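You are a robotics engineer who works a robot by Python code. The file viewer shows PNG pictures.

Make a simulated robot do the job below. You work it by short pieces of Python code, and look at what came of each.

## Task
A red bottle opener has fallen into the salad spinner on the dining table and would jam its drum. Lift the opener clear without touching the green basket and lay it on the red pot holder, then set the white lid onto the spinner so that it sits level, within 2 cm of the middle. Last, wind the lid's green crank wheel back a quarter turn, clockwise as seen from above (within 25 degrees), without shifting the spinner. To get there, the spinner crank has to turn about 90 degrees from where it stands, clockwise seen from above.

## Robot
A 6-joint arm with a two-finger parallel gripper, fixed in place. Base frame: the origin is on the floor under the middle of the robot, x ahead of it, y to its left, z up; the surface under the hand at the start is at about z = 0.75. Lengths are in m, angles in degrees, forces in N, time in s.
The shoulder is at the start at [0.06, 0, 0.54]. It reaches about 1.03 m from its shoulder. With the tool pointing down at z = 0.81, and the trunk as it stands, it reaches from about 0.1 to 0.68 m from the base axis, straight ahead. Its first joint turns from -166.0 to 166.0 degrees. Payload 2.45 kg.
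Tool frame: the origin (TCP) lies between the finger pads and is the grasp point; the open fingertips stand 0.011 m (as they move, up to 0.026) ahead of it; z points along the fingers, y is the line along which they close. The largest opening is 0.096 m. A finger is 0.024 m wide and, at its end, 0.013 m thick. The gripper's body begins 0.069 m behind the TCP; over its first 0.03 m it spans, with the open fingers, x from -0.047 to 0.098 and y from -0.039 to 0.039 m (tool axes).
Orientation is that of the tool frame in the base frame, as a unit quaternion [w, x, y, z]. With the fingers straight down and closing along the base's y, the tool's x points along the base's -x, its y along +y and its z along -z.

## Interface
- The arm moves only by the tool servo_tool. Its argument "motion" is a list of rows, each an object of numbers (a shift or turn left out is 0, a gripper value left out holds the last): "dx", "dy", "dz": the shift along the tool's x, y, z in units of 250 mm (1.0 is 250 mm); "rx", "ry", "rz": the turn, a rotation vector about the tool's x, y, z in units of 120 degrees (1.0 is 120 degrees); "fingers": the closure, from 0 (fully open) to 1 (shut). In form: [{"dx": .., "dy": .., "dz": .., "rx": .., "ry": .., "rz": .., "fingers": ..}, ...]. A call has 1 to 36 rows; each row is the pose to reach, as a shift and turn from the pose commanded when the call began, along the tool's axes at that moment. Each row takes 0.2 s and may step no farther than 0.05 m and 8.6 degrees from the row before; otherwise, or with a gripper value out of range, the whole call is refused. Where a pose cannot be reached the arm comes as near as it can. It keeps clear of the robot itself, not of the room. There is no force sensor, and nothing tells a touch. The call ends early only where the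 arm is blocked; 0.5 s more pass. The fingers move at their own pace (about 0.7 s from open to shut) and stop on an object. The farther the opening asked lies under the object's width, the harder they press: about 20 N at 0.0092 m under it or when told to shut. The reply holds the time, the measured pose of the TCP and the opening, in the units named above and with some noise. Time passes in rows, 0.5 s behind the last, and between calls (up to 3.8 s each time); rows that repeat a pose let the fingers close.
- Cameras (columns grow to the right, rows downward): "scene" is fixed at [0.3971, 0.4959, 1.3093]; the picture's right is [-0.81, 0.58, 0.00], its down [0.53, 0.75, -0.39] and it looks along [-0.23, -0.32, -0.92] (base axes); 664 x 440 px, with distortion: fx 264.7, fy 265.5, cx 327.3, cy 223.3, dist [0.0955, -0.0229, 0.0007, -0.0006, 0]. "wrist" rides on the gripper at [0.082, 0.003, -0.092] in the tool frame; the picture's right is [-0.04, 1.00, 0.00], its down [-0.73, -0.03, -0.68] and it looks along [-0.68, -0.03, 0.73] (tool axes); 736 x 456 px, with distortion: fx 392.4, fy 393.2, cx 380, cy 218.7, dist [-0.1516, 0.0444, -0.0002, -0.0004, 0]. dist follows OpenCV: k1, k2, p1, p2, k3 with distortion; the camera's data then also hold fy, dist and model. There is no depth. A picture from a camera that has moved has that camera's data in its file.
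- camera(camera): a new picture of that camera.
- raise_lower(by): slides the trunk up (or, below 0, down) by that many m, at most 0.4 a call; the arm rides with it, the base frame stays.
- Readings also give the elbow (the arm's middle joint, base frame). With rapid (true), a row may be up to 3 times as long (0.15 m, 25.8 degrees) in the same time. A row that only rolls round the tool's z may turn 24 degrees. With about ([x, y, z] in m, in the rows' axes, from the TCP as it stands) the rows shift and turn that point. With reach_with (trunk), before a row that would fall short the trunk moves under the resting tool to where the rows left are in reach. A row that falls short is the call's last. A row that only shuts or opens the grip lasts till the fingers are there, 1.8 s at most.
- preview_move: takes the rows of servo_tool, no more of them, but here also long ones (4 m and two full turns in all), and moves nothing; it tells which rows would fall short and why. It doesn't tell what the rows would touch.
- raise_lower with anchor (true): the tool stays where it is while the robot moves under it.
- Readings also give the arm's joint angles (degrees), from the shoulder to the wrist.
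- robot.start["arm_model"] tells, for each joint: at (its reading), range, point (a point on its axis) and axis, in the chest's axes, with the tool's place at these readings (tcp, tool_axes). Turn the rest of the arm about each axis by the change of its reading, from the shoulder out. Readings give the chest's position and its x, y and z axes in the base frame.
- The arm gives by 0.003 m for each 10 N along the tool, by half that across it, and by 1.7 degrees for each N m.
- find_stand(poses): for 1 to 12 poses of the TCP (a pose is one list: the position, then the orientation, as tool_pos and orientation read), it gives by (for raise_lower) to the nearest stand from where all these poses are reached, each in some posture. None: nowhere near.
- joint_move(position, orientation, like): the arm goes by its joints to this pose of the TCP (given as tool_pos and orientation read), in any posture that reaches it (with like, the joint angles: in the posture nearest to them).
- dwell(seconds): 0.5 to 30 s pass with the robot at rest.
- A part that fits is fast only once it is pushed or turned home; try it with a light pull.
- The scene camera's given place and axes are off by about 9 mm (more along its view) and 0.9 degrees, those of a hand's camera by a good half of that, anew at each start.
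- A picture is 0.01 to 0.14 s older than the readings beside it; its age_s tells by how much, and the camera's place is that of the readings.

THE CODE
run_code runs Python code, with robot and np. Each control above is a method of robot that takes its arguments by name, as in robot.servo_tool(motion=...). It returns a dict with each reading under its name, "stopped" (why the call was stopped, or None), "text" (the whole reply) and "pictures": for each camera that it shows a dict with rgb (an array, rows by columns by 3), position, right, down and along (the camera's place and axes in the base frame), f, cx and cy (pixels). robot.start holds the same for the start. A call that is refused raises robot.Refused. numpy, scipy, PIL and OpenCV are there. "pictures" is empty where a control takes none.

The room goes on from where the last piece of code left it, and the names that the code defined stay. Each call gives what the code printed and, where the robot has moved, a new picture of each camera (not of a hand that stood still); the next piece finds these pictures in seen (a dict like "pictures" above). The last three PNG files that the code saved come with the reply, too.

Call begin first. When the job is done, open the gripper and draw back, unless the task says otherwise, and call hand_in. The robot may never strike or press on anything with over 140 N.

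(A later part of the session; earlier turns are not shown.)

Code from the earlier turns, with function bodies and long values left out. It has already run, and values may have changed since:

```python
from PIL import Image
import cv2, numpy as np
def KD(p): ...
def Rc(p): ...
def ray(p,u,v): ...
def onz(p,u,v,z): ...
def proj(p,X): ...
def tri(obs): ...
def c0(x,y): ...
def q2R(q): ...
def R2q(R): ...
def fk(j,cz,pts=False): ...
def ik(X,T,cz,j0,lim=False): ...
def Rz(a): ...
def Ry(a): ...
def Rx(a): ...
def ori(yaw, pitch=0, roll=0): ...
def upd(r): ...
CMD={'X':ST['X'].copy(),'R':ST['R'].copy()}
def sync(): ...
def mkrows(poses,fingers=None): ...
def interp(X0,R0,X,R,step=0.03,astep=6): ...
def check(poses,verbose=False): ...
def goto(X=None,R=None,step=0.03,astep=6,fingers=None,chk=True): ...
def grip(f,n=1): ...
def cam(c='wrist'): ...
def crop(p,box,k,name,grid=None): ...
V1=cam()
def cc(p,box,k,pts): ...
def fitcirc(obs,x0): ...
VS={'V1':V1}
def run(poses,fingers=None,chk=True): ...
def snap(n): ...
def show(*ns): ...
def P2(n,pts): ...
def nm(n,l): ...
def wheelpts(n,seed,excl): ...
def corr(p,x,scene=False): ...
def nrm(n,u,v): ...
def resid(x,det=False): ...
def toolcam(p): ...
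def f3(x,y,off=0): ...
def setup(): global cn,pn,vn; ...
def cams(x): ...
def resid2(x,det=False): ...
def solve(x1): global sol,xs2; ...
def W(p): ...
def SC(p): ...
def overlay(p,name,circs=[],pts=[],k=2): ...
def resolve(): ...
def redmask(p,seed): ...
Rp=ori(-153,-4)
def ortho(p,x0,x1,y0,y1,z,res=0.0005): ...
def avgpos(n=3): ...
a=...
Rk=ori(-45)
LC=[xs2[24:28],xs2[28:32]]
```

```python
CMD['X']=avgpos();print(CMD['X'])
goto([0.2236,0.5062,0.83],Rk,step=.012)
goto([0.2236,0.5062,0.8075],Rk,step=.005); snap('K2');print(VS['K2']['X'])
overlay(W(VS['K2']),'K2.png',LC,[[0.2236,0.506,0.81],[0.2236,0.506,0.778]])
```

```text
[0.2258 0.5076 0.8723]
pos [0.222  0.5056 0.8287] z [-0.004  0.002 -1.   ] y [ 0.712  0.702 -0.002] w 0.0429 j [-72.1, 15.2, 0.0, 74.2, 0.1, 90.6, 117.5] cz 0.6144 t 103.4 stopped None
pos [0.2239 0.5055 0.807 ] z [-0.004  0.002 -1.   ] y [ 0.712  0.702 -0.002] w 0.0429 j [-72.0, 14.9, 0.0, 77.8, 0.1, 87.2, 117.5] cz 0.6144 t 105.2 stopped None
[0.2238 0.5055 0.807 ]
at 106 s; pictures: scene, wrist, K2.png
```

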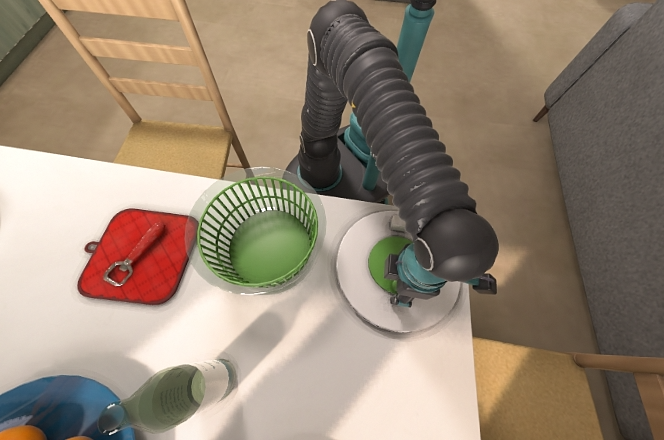

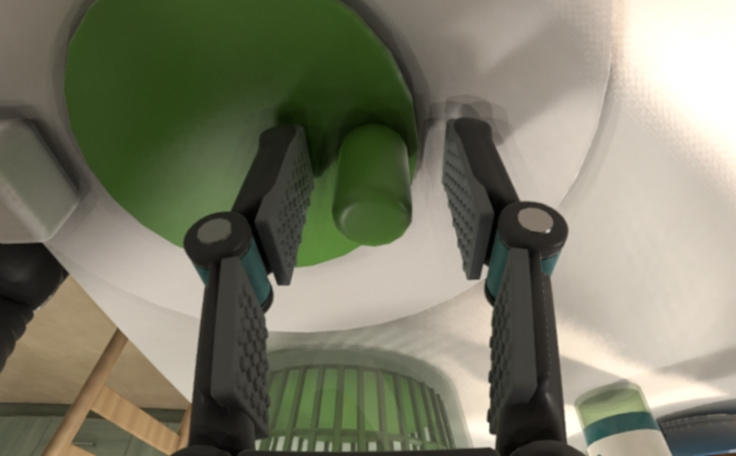

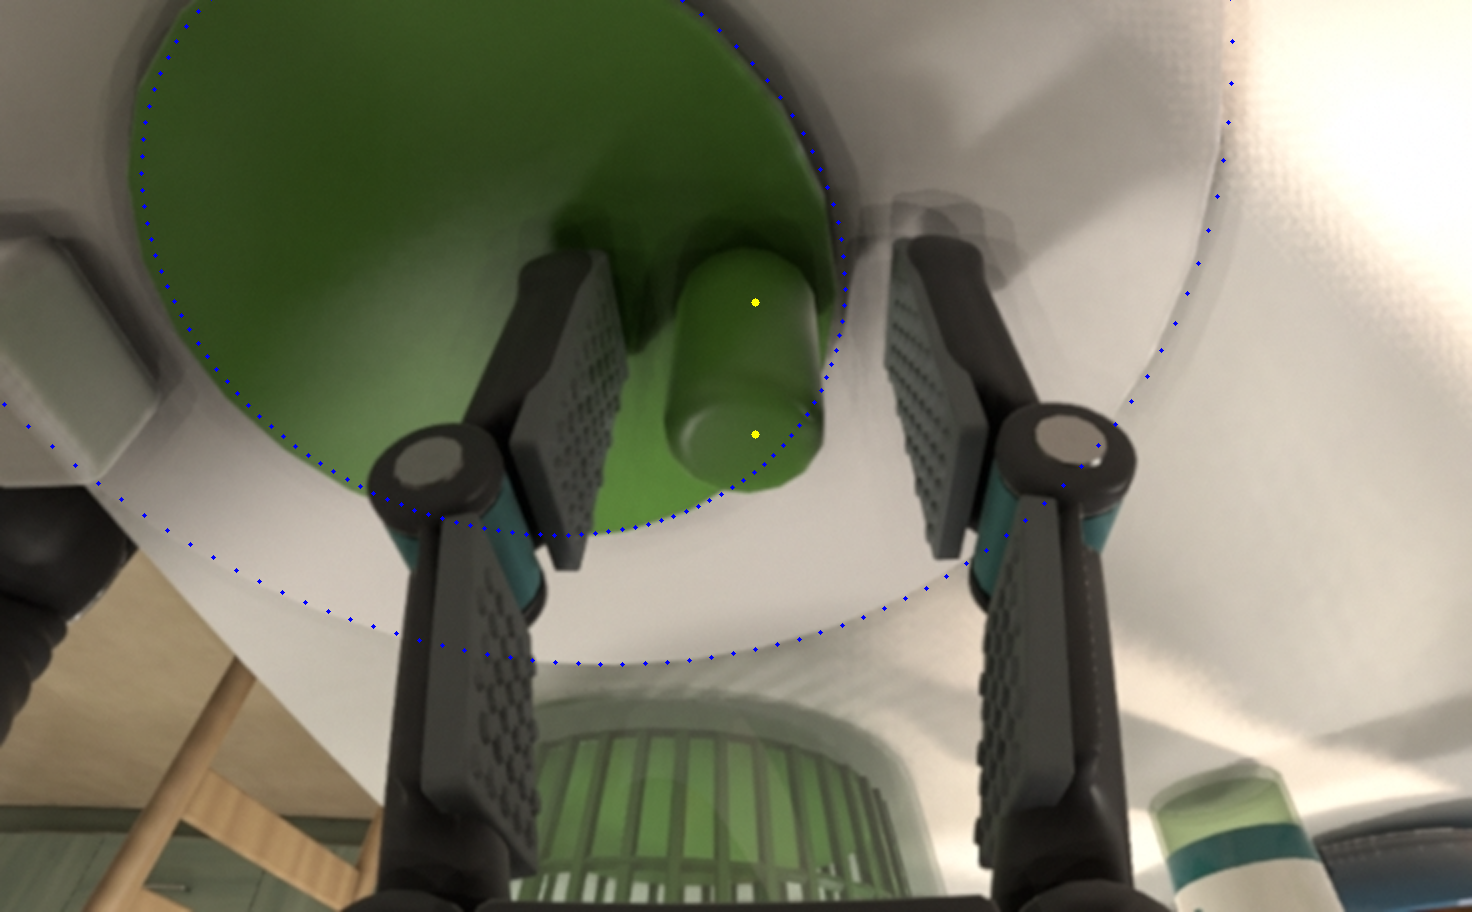

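```python
goto(CMD['X']-0.0013*Rk[:,1],Rk)
grip(0.72); grip(0.8); grip(1.0); snap('K3')
goto(CMD['X']+[0,0,0.015],Rk,step=.004); snap('K4')
show('K3','K4')
```

```text
pos [0.2224 0.505  0.8068] z [-0.004  0.002 -1.   ] y [ 0.712  0.702 -0.002] w 0.0429 j [-72.1, 14.7, 0.0, 78.1, 0.1, 87.2, 117.5] cz 0.6144 t 106.2 stopped None
pos [0.2224 0.5053 0.8065] z [-0.004  0.002 -1.   ] y [ 0.712  0.702 -0.002] w 0.0272 j [-72.1, 14.7, 0.0, 78.1, 0.1, 87.2, 117.5] cz 0.6144 t 107.0 stopped None
pos [0.221  0.504  0.8067] z [-0.004  0.002 -1.   ] y [ 0.712  0.702 -0.002] w 0.0221 j [-72.1, 14.8, 0.0, 78.0, 0.1, 87.2, 117.6] cz 0.6144 t 107.8 stopped None
pos [0.221  0.5041 0.8067] z [-0.002  0.001 -1.   ] y [ 0.712  0.702 -0.001] w 0.0221 j [-72.2, 14.8, 0.0, 78.0, 0.0, 87.2, 117.5] cz 0.6144 t 108.6 stopped None
pos [0.2226 0.5048 0.8231] z [ 0.005  0.002 -1.   ] y [0.712 0.702 0.005] w 0.0221 j [-72.1, 14.8, 0.0, 75.6, 0.0, 89.4, 117.5] cz 0.6144 t 110.8 stopped None
at 111 s; pictures: scene, wrist, K3.png, K4.png
```

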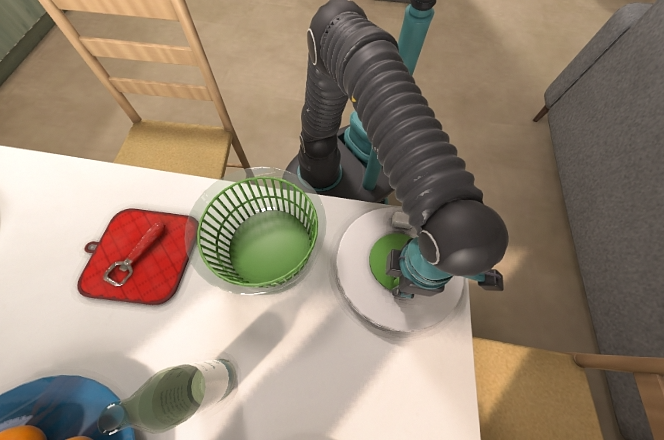

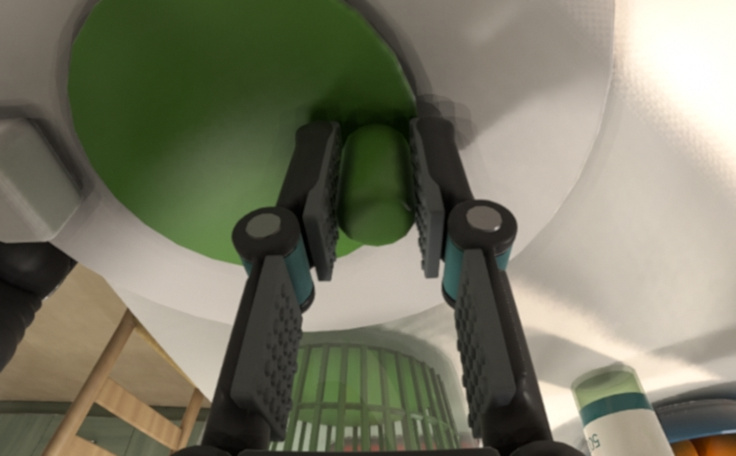

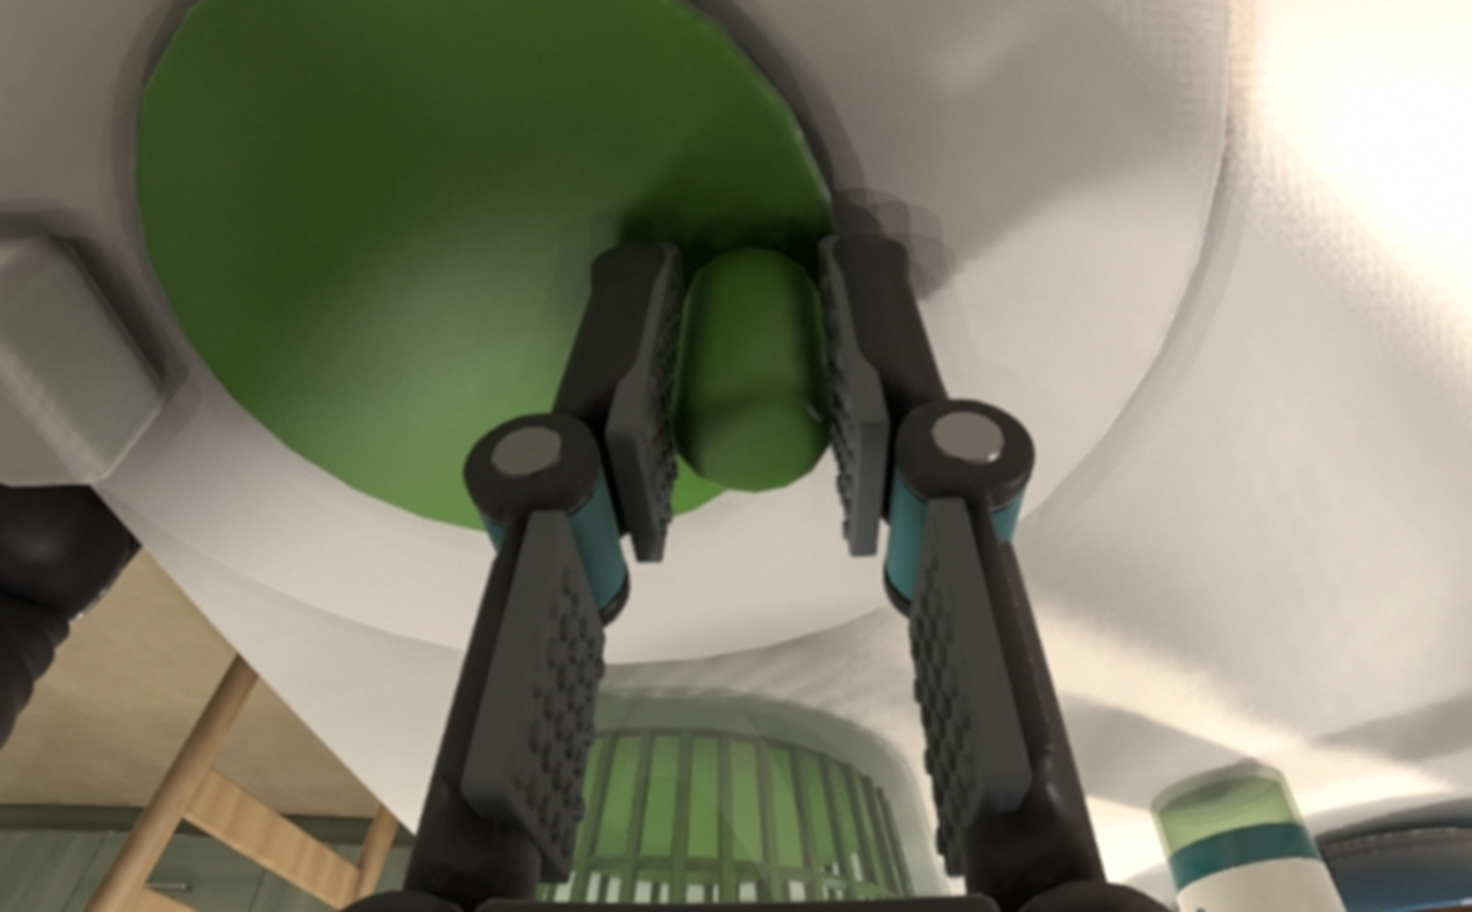

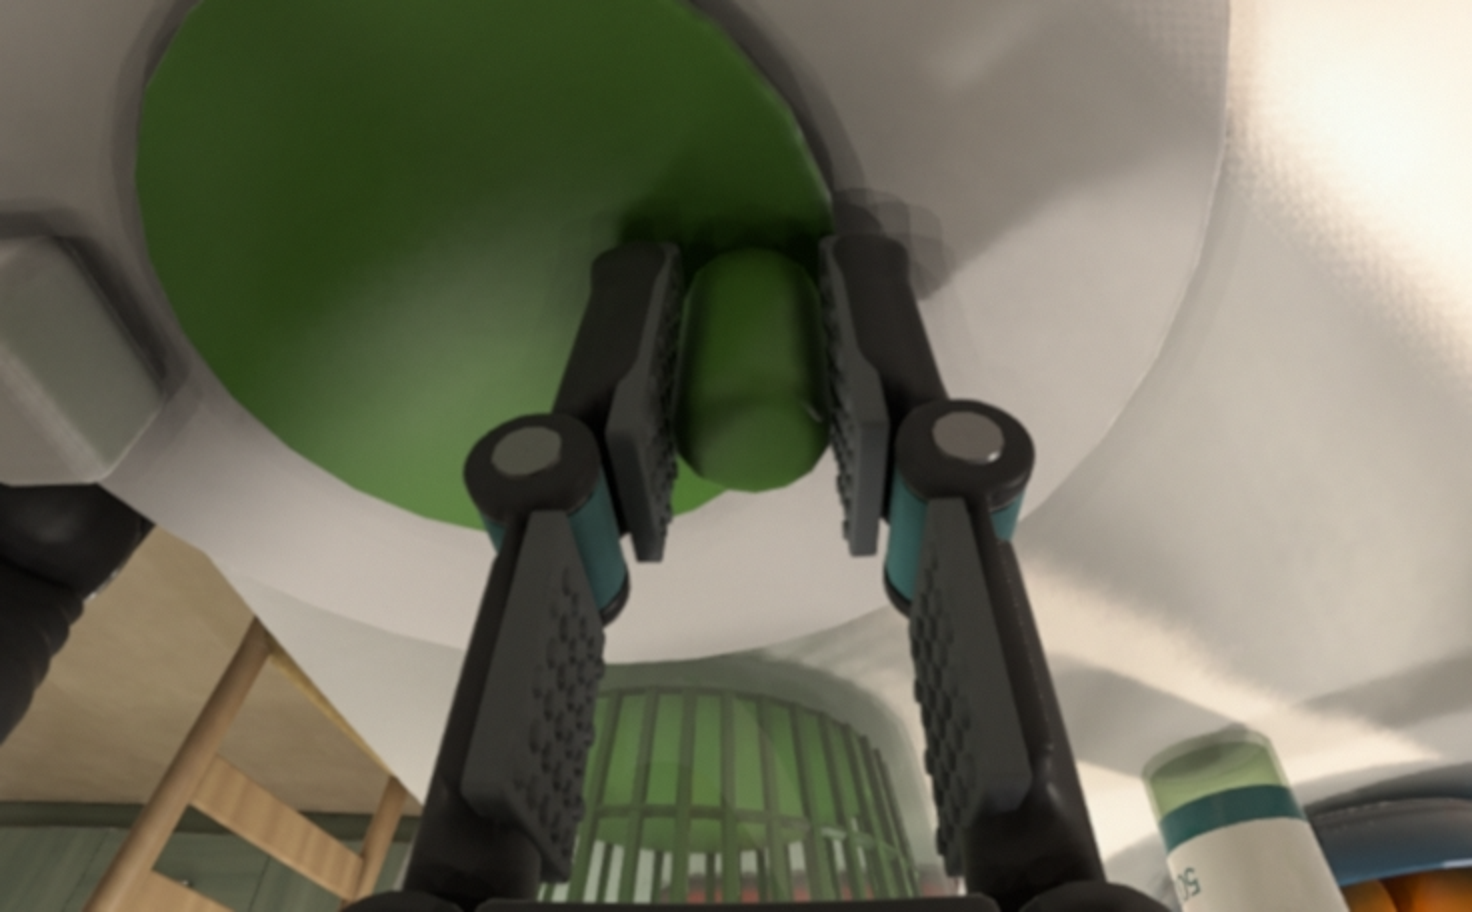

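```python
goto([0.205,0.495,0.88],Rk,step=.012)
goto([0.195,0.48,0.962],Rk,step=.012); snap('K5')
show('K5')
```

```text
pos [0.2058 0.4938 0.879 ] z [ 0.003  0.001 -1.   ] y [0.712 0.702 0.003] w 0.0221 j [-73.7, 13.9, 0.0, 68.1, 0.0, 97.8, 119.1] cz 0.6144 t 113.1 stopped None
pos [0.1938 0.479  0.9607] z [ 0.005  0.002 -1.   ] y [0.712 0.702 0.005] w 0.0221 j [-74.3, 16.3, 0.0, 51.8, 0.0, 111.7, 119.7] cz 0.6144 t 115.2 stopped None
at 116 s; pictures: scene, wrist, K5.png
```

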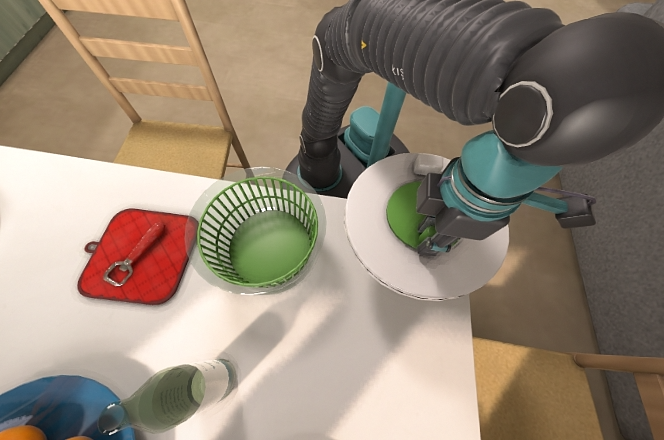

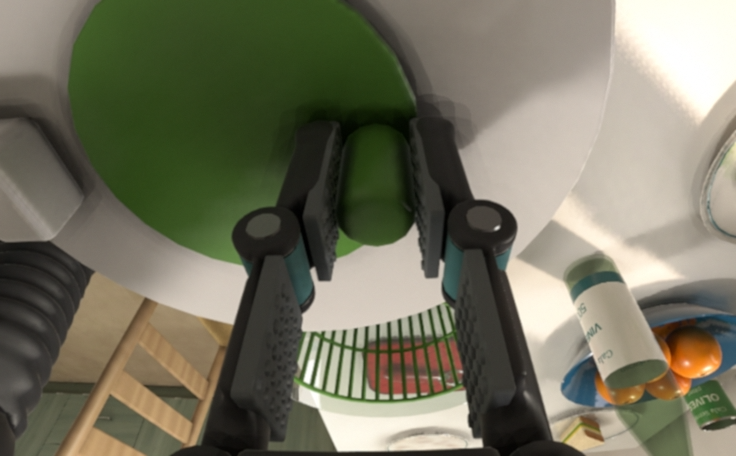

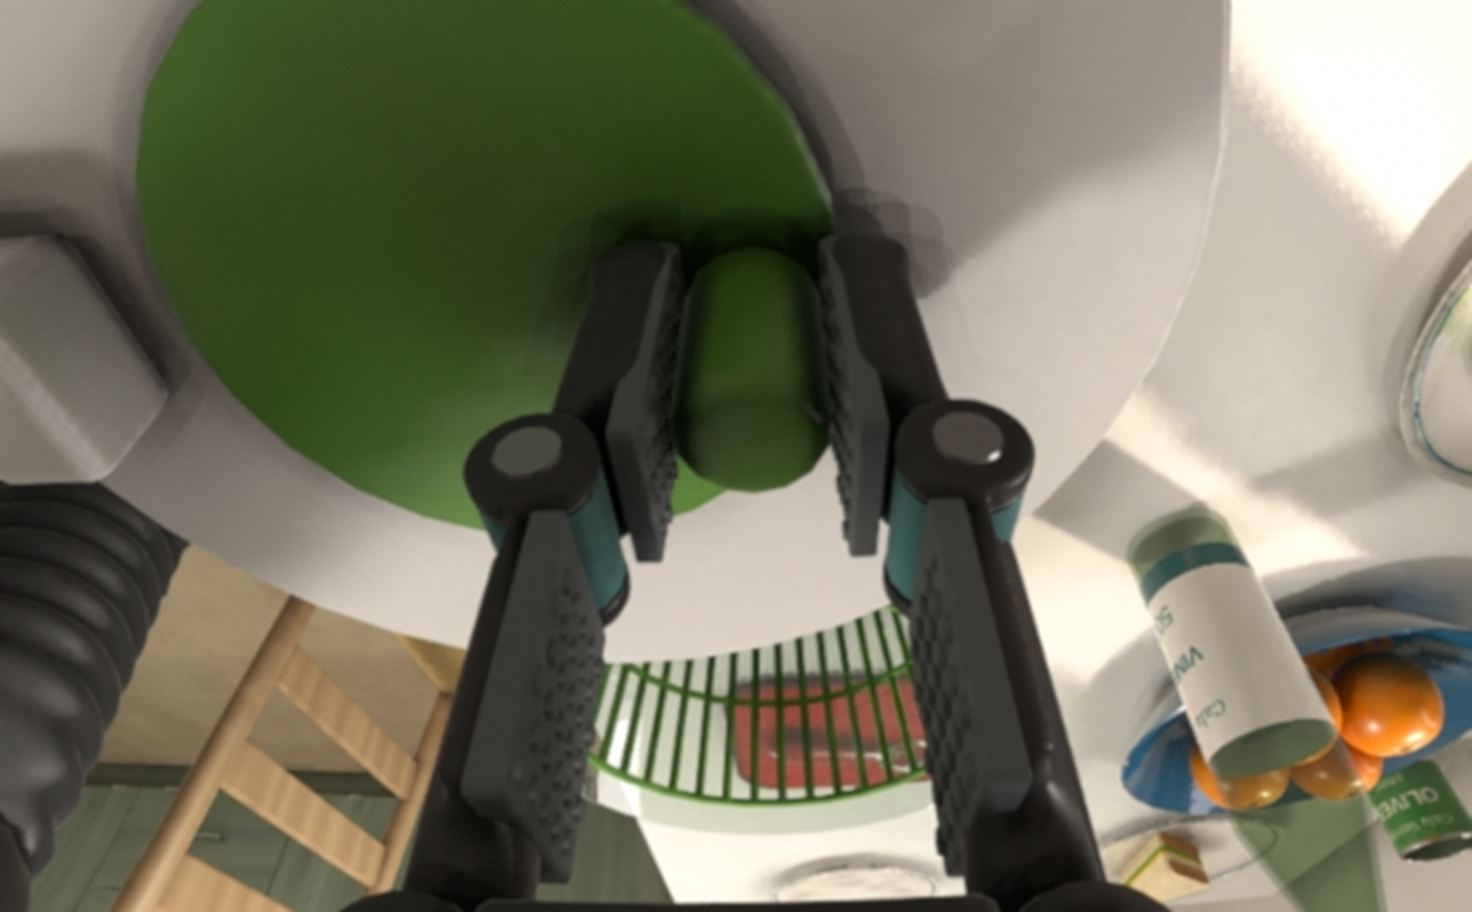

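```python
goto([0.24,0.445,0.968],Rk,step=.012)
goto([0.4132,0.3143,0.968],Rk,step=.014)
CMD['X']=avgpos();print(CMD['X'])
goto([0.4132,0.3143,0.945],Rk,step=.006); Xa=avgpos();print(Xa); snap('K6')
S2=cam('scene')
lc=Xa+[-0.0302,-0.0307,0.7686-0.8067]
overlay(SC(S2),'a.png',[np.r_[lc,0.1245],xs2[20:24]],k=6)
Image.open('a.png').crop((160*6,130*6,350*6,320*6)).save('a.png')
show('K6')
```

```text
pos [0.2399 0.4433 0.9672] z [ 0.003  0.001 -1.   ] y [0.712 0.702 0.003] w 0.0221 j [-67.9, 13.6, 0.0, 54.6, 0.0, 111.6, 113.3] cz 0.6144 t 117.5 stopped None
pos [0.4113 0.3133 0.9655] z [ 0.003  0.001 -1.   ] y [0.712 0.702 0.003] w 0.0221 j [-41.5, 12.1, 0.0, 57.1, 0.1, 110.7, 87.0] cz 0.6144 t 121.5 stopped None
deviation [-0.0019 -0.001  -0.0025] 0.4218495048538854
[0.4117 0.3134 0.9658]
pos [0.4135 0.3159 0.9462] z [ 0.003  0.001 -1.   ] y [0.712 0.702 0.003] w 0.0221 j [-41.6, 10.8, 0.0, 62.1, 0.1, 106.9, 87.0] cz 0.6144 t 124.4 stopped None
[0.4135 0.3159 0.9466]
at 126 s; pictures: scene, wrist, a.png, K6.png
```

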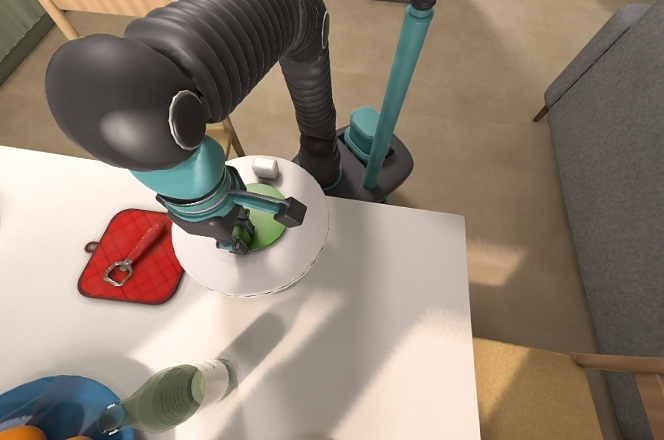

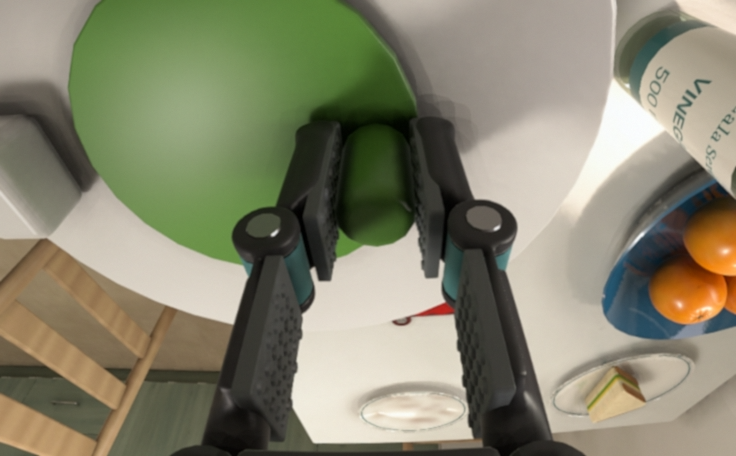

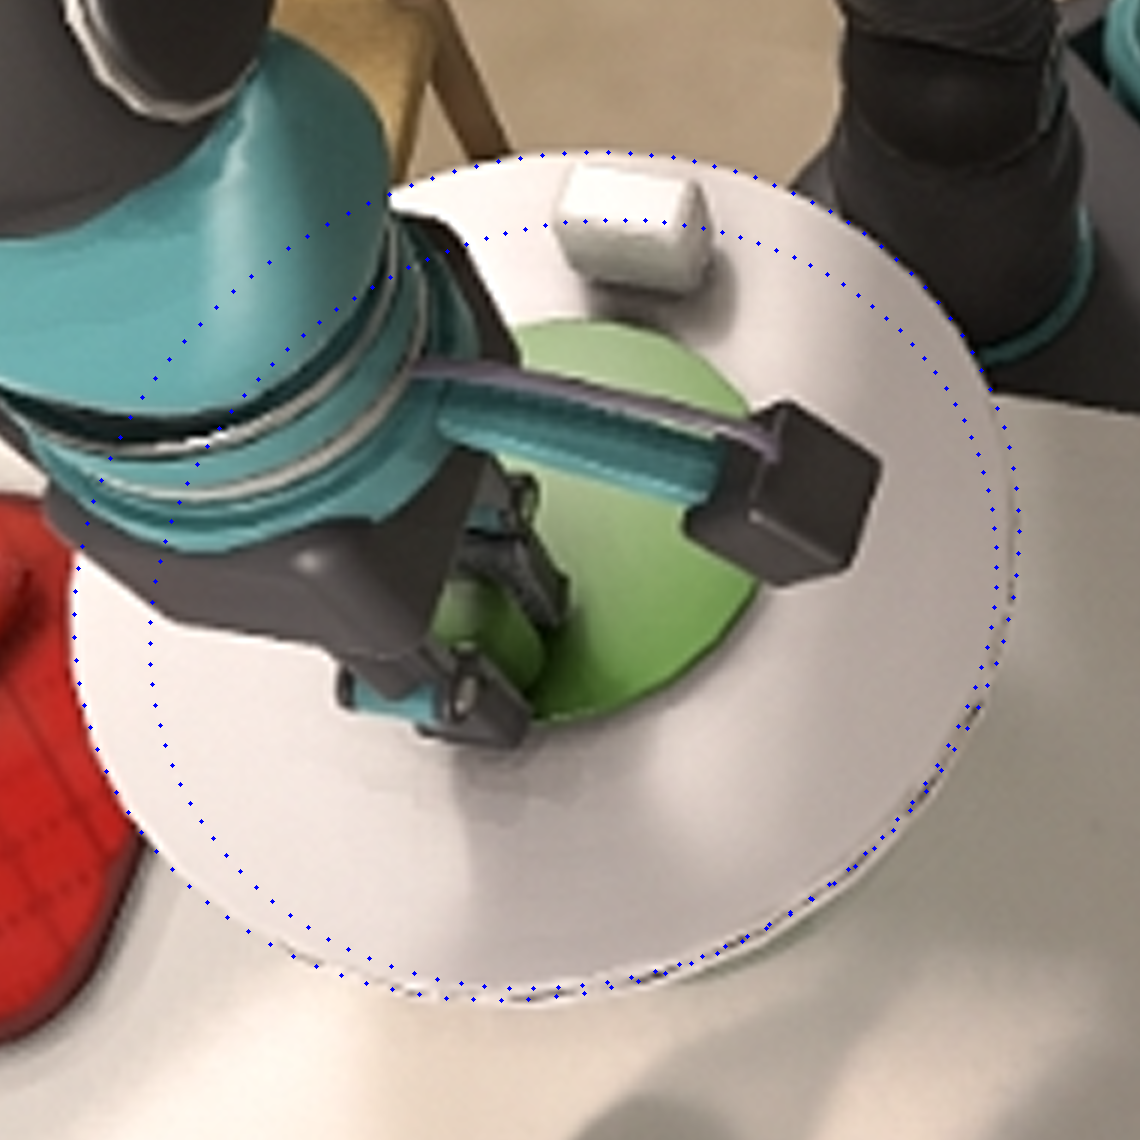

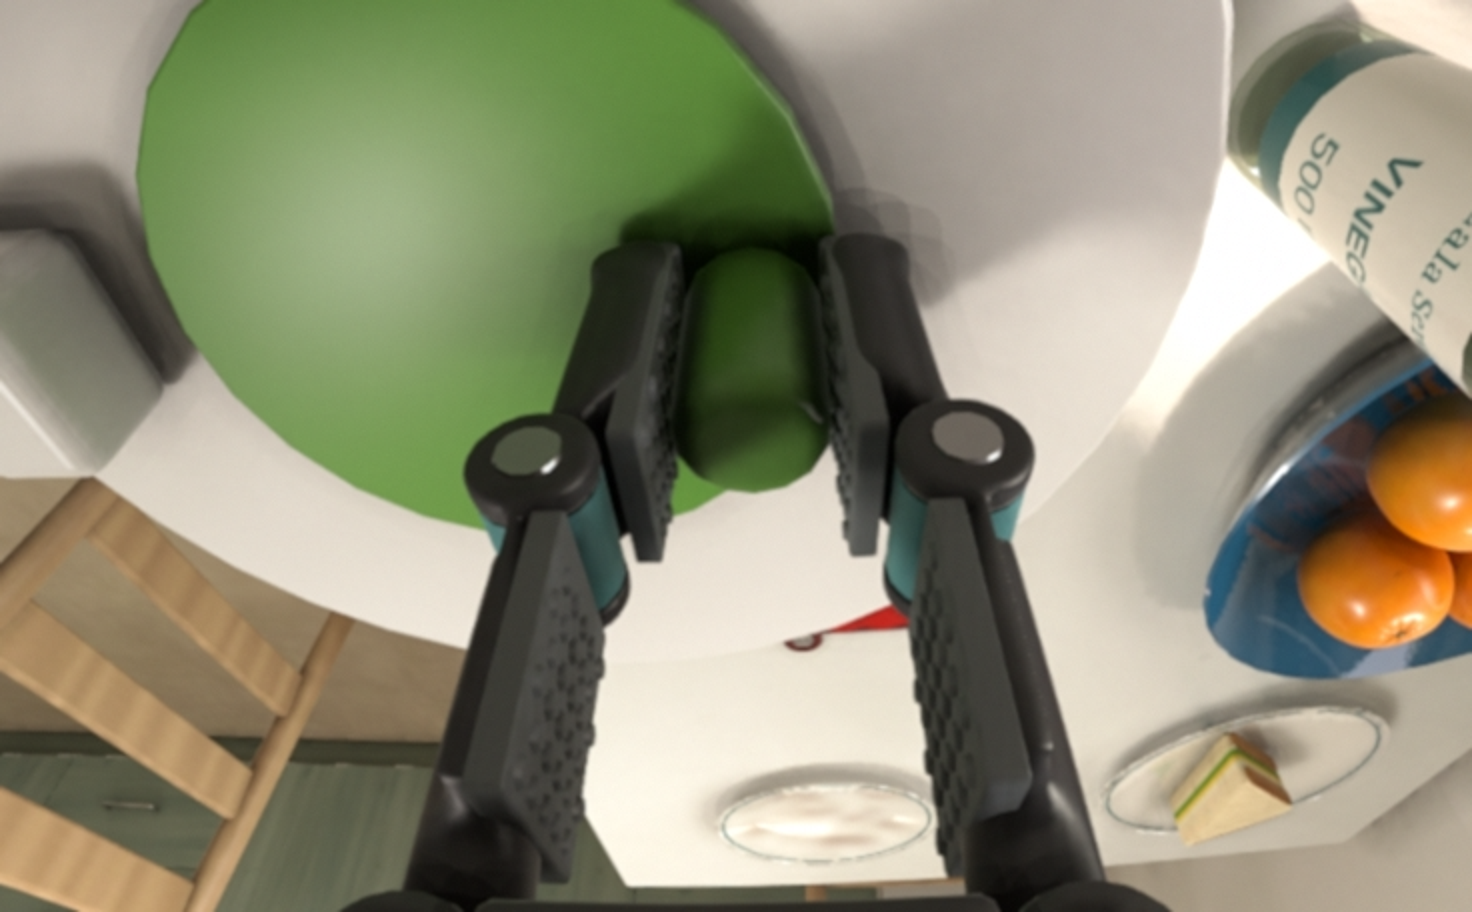

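```python
CMD['X']=Xa.copy()
def edgepos(p):
    g=p['rgb'].astype(float);g=g[...,1]-.5*(g[...,0]+g[...,2])
    out=[]
    for row in [slice(85,95),slice(150,156)]:
        l=g[row,40:130].mean(0);th=(l[:5].mean()+l[-8:].mean())/2;i=np.argmax(l>th);out.append(40+i-1+(th-l[i-1])/(l[i]-l[i-1]))
    l=g[200:280,170:176].mean(1);th=(l[:5].mean()+l[-8:].mean())/2;i=np.argmax(l<th);out.append(200+i-1+(th-l[i-1])/(l[i]-l[i-1]))
    return np.round(out,2)
print(edgepos(VS['K3']),edgepos(VS['K6']))
for z in [0.941,0.937,0.934,0.931,0.929]:
    goto([0.4132,0.3143,z],Rk,step=.002); p=snap('K7'); print('   cmd',z,'meas',p['X'],p['R'][:,2],edgepos(p))
    if p['X'][2]-z>0.0025: break
```

```text
[ 66.95  85.24 241.9 ] [ 67.63  85.48 240.52]
pos [0.4139 0.3117 0.9416] z [ 0.005  0.002 -1.   ] y [0.712 0.702 0.005] w 0.0221 j [-41.4, 10.1, 0.0, 63.6, 0.1, 106.0, 86.8] cz 0.6144 t 127.5 stopped None
   cmd 0.941 meas [0.4139 0.312  0.9414] [ 0.0052  0.0021 -1.    ] [ 67.67  85.53 240.49]
pos [0.4149 0.3119 0.937 ] z [ 0.002  0.004 -1.   ] y [0.712 0.702 0.004] w 0.0221 j [-41.3, 10.0, 0.0, 64.7, 0.2, 105.1, 86.8] cz 0.6144 t 128.8 stopped None
   cmd 0.937 meas [0.4149 0.312  0.9371] [ 0.0034  0.0029 -1.    ] [ 67.64  85.55 240.13]
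pos [0.4143 0.3113 0.9336] z [ 0.003  0.003 -1.   ] y [0.712 0.702 0.004] w 0.0221 j [-41.3, 9.7, 0.0, 65.5, 0.1, 104.6, 86.8] cz 0.6144 t 129.9 stopped None
deviation [ 0.0011 -0.003  -0.0004] 0.46616943314122894
   cmd 0.934 meas [0.4142 0.3113 0.9336] [ 0.0034  0.0029 -1.    ] [ 67.59  85.63 239.66]
pos [0.4141 0.3126 0.9305] z [ 0.001  0.002 -1.   ] y [0.712 0.702 0.002] w 0.0221 j [-41.4, 9.6, 0.0, 66.1, 0.1, 104.2, 86.8] cz 0.6144 t 131.0 stopped None
   cmd 0.931 meas [0.414  0.3125 0.9308] [ 0.0008  0.0018 -1.    ] [ 67.61  85.66 239.65]
pos [0.4152 0.3128 0.929 ] z [-0.002  0.001 -1.   ] y [ 0.712  0.702 -0.001] w 0.0221 j [-41.3, 9.6, 0.0, 66.4, 0.1, 103.9, 86.7] cz 0.6144 t 132.4 stopped None
   cmd 0.929 meas [0.4153 0.3128 0.9289] [ 0.  0. -1.] [ 67.52  85.62 239.97]
at 133 s; pictures: scene, wrist
```

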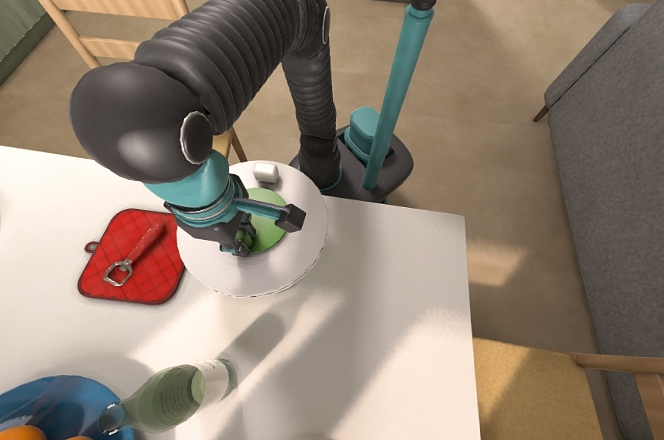

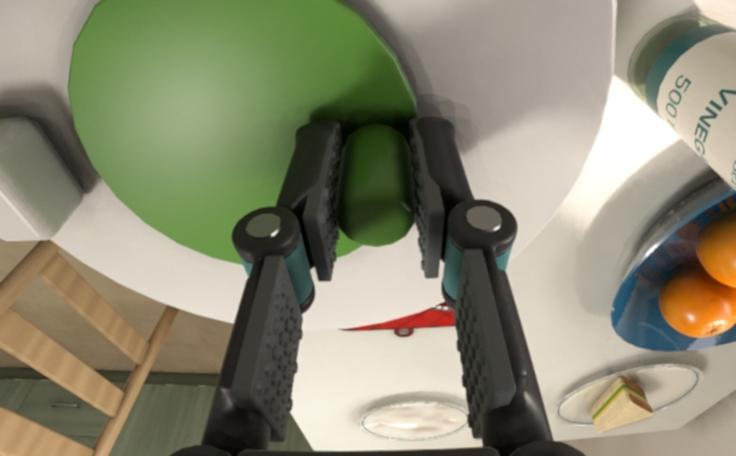

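```python
for z in [0.9275,0.926]:
    goto([0.4132,0.3143,z],Rk,step=.002); p=snap('K7'); print('   cmd',z,'meas',p['X'],p['R'][:,2],edgepos(p))
    if p['X'][2]-z>0.002: break
S3=cam('scene');crop(S3,(160,130,350,320),6,'a.png')
```

```text
pos [0.415  0.3125 0.9285] z [-0.001 -0.002 -1.   ] y [ 0.714  0.7   -0.002] w 0.0221 j [-41.3, 9.6, 0.0, 66.5, 0.0, 104.0, 86.8] cz 0.6144 t 133.3 stopped None
   cmd 0.9275 meas [0.4147 0.3117 0.9277] [-0.0034 -0.0029 -1.    ] [ 67.49  85.37 240.38]
pos [0.414  0.3118 0.9272] z [-0.003 -0.003 -1.   ] y [ 0.711  0.704 -0.004] w 0.0221 j [-41.3, 9.7, 0.0, 66.6, 0.0, 104.0, 86.8] cz 0.6144 t 134.2 stopped None
   cmd 0.926 meas [0.4139 0.3118 0.9272] [-0.0034 -0.0029 -1.    ] [ 66.72  84.49 241.31]
at 135 s; pictures: scene, wrist, a.png
```

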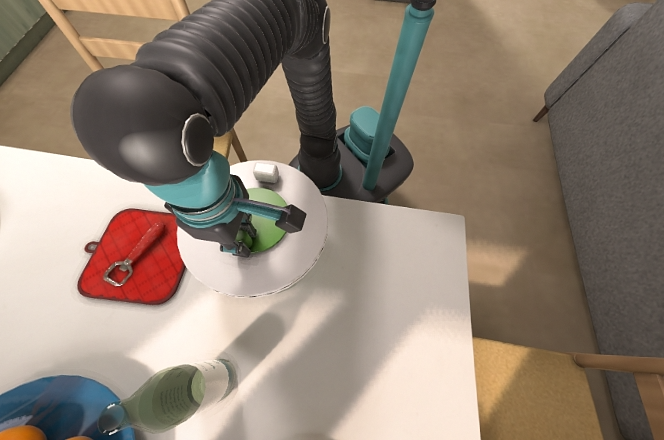

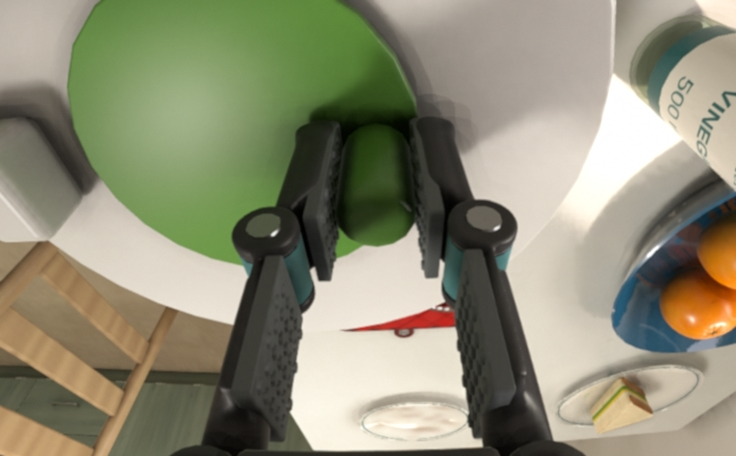

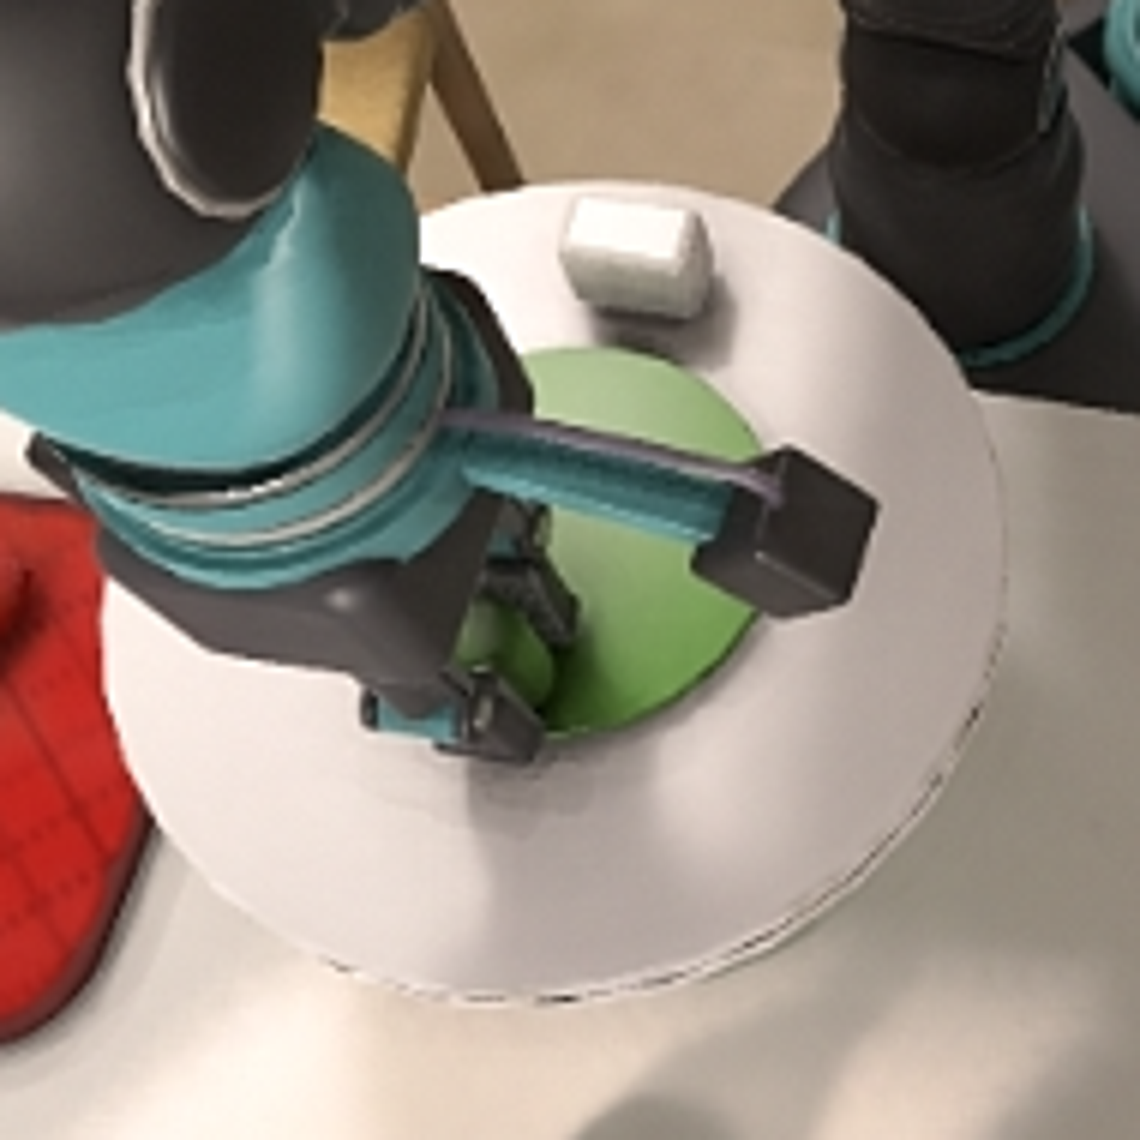

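```python
goto([0.4132,0.3143,0.928],Rk,step=.002)
grip(0.72); grip(0.5); snap('K8'); print(edgepos(VS['K8']))
goto([0.4132,0.3143,0.975],ori(-45,0,0),step=.012)
goto([0.37,0.28,0.995],ori(-45),step=.02)
goto([0.29,0.36,0.99],ori(-45),step=.025); grip(0); snap('M1')
goto([0.24,0.43,0.96],ori(-45),step=.025); snap('M2')
S4=cam('scene')
show('M1','M2');crop(S4,(160,130,350,320),6,'a.png')
```

```text
pos [0.4134 0.3117 0.9268] z [ 0.  0. -1.] y [0.712 0.702 0.   ] w 0.0221 j [-41.3, 9.5, 0.0, 66.8, 0.1, 103.8, 86.8] cz 0.6143 t 135.4 stopped None
pos [0.4135 0.3119 0.9267] z [-0.002  0.001 -1.   ] y [ 0.714  0.7   -0.001] w 0.0264 j [-41.3, 9.5, 0.0, 66.8, 0.1, 103.8, 86.8] cz 0.6144 t 136.1 stopped None
pos [0.4135 0.3121 0.9266] z [ 0.001  0.002 -1.   ] y [0.712 0.702 0.002] w 0.0483 j [-41.3, 9.5, 0.0, 66.8, 0.1, 103.7, 86.8] cz 0.6144 t 136.9 stopped None
[ 65.5   83.01 239.7 ]
pos [0.4142 0.3118 0.9735] z [ 0.  0. -1.] y [0.714 0.7   0.   ] w 0.0483 j [-41.3, 13.0, 0.0, 54.4, 0.1, 112.6, 86.8] cz 0.6144 t 139.0 stopped None
deviation [ 0.001  -0.0025 -0.0015] 0.5394532688106122
pos [0.3702 0.2778 0.9932] z [-0.001 -0.002 -1.   ] y [ 0.712  0.702 -0.002] w 0.0483 j [-41.7, 5.6, 0.0, 60.9, 0.0, 113.5, 87.2] cz 0.6144 t 140.4 stopped None
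pos [0.2903 0.3586 0.9901] z [ 0.  0. -1.] y [0.712 0.702 0.   ] w 0.0483 j [-57.2, 6.6, 0.0, 60.2, 0.0, 113.2, 102.7] cz 0.6144 t 142.3 stopped None
pos [0.2896 0.3562 0.9904] z [ 0.  0. -1.] y [0.709 0.705 0.   ] w 0.0962 j [-57.3, 6.7, 0.0, 60.1, 0.0, 113.3, 102.5] cz 0.6144 t 143.4 stopped None
pos [0.2401 0.4277 0.96  ] z [ 0.001 -0.003 -1.   ] y [ 0.709  0.705 -0.001] w 0.0962 j [-67.1, 10.6, 0.0, 60.0, 0.0, 109.5, 112.3] cz 0.6144 t 145.7 stopped None
at 146 s; pictures: scene, wrist, M1.png, M2.png, a.png
```

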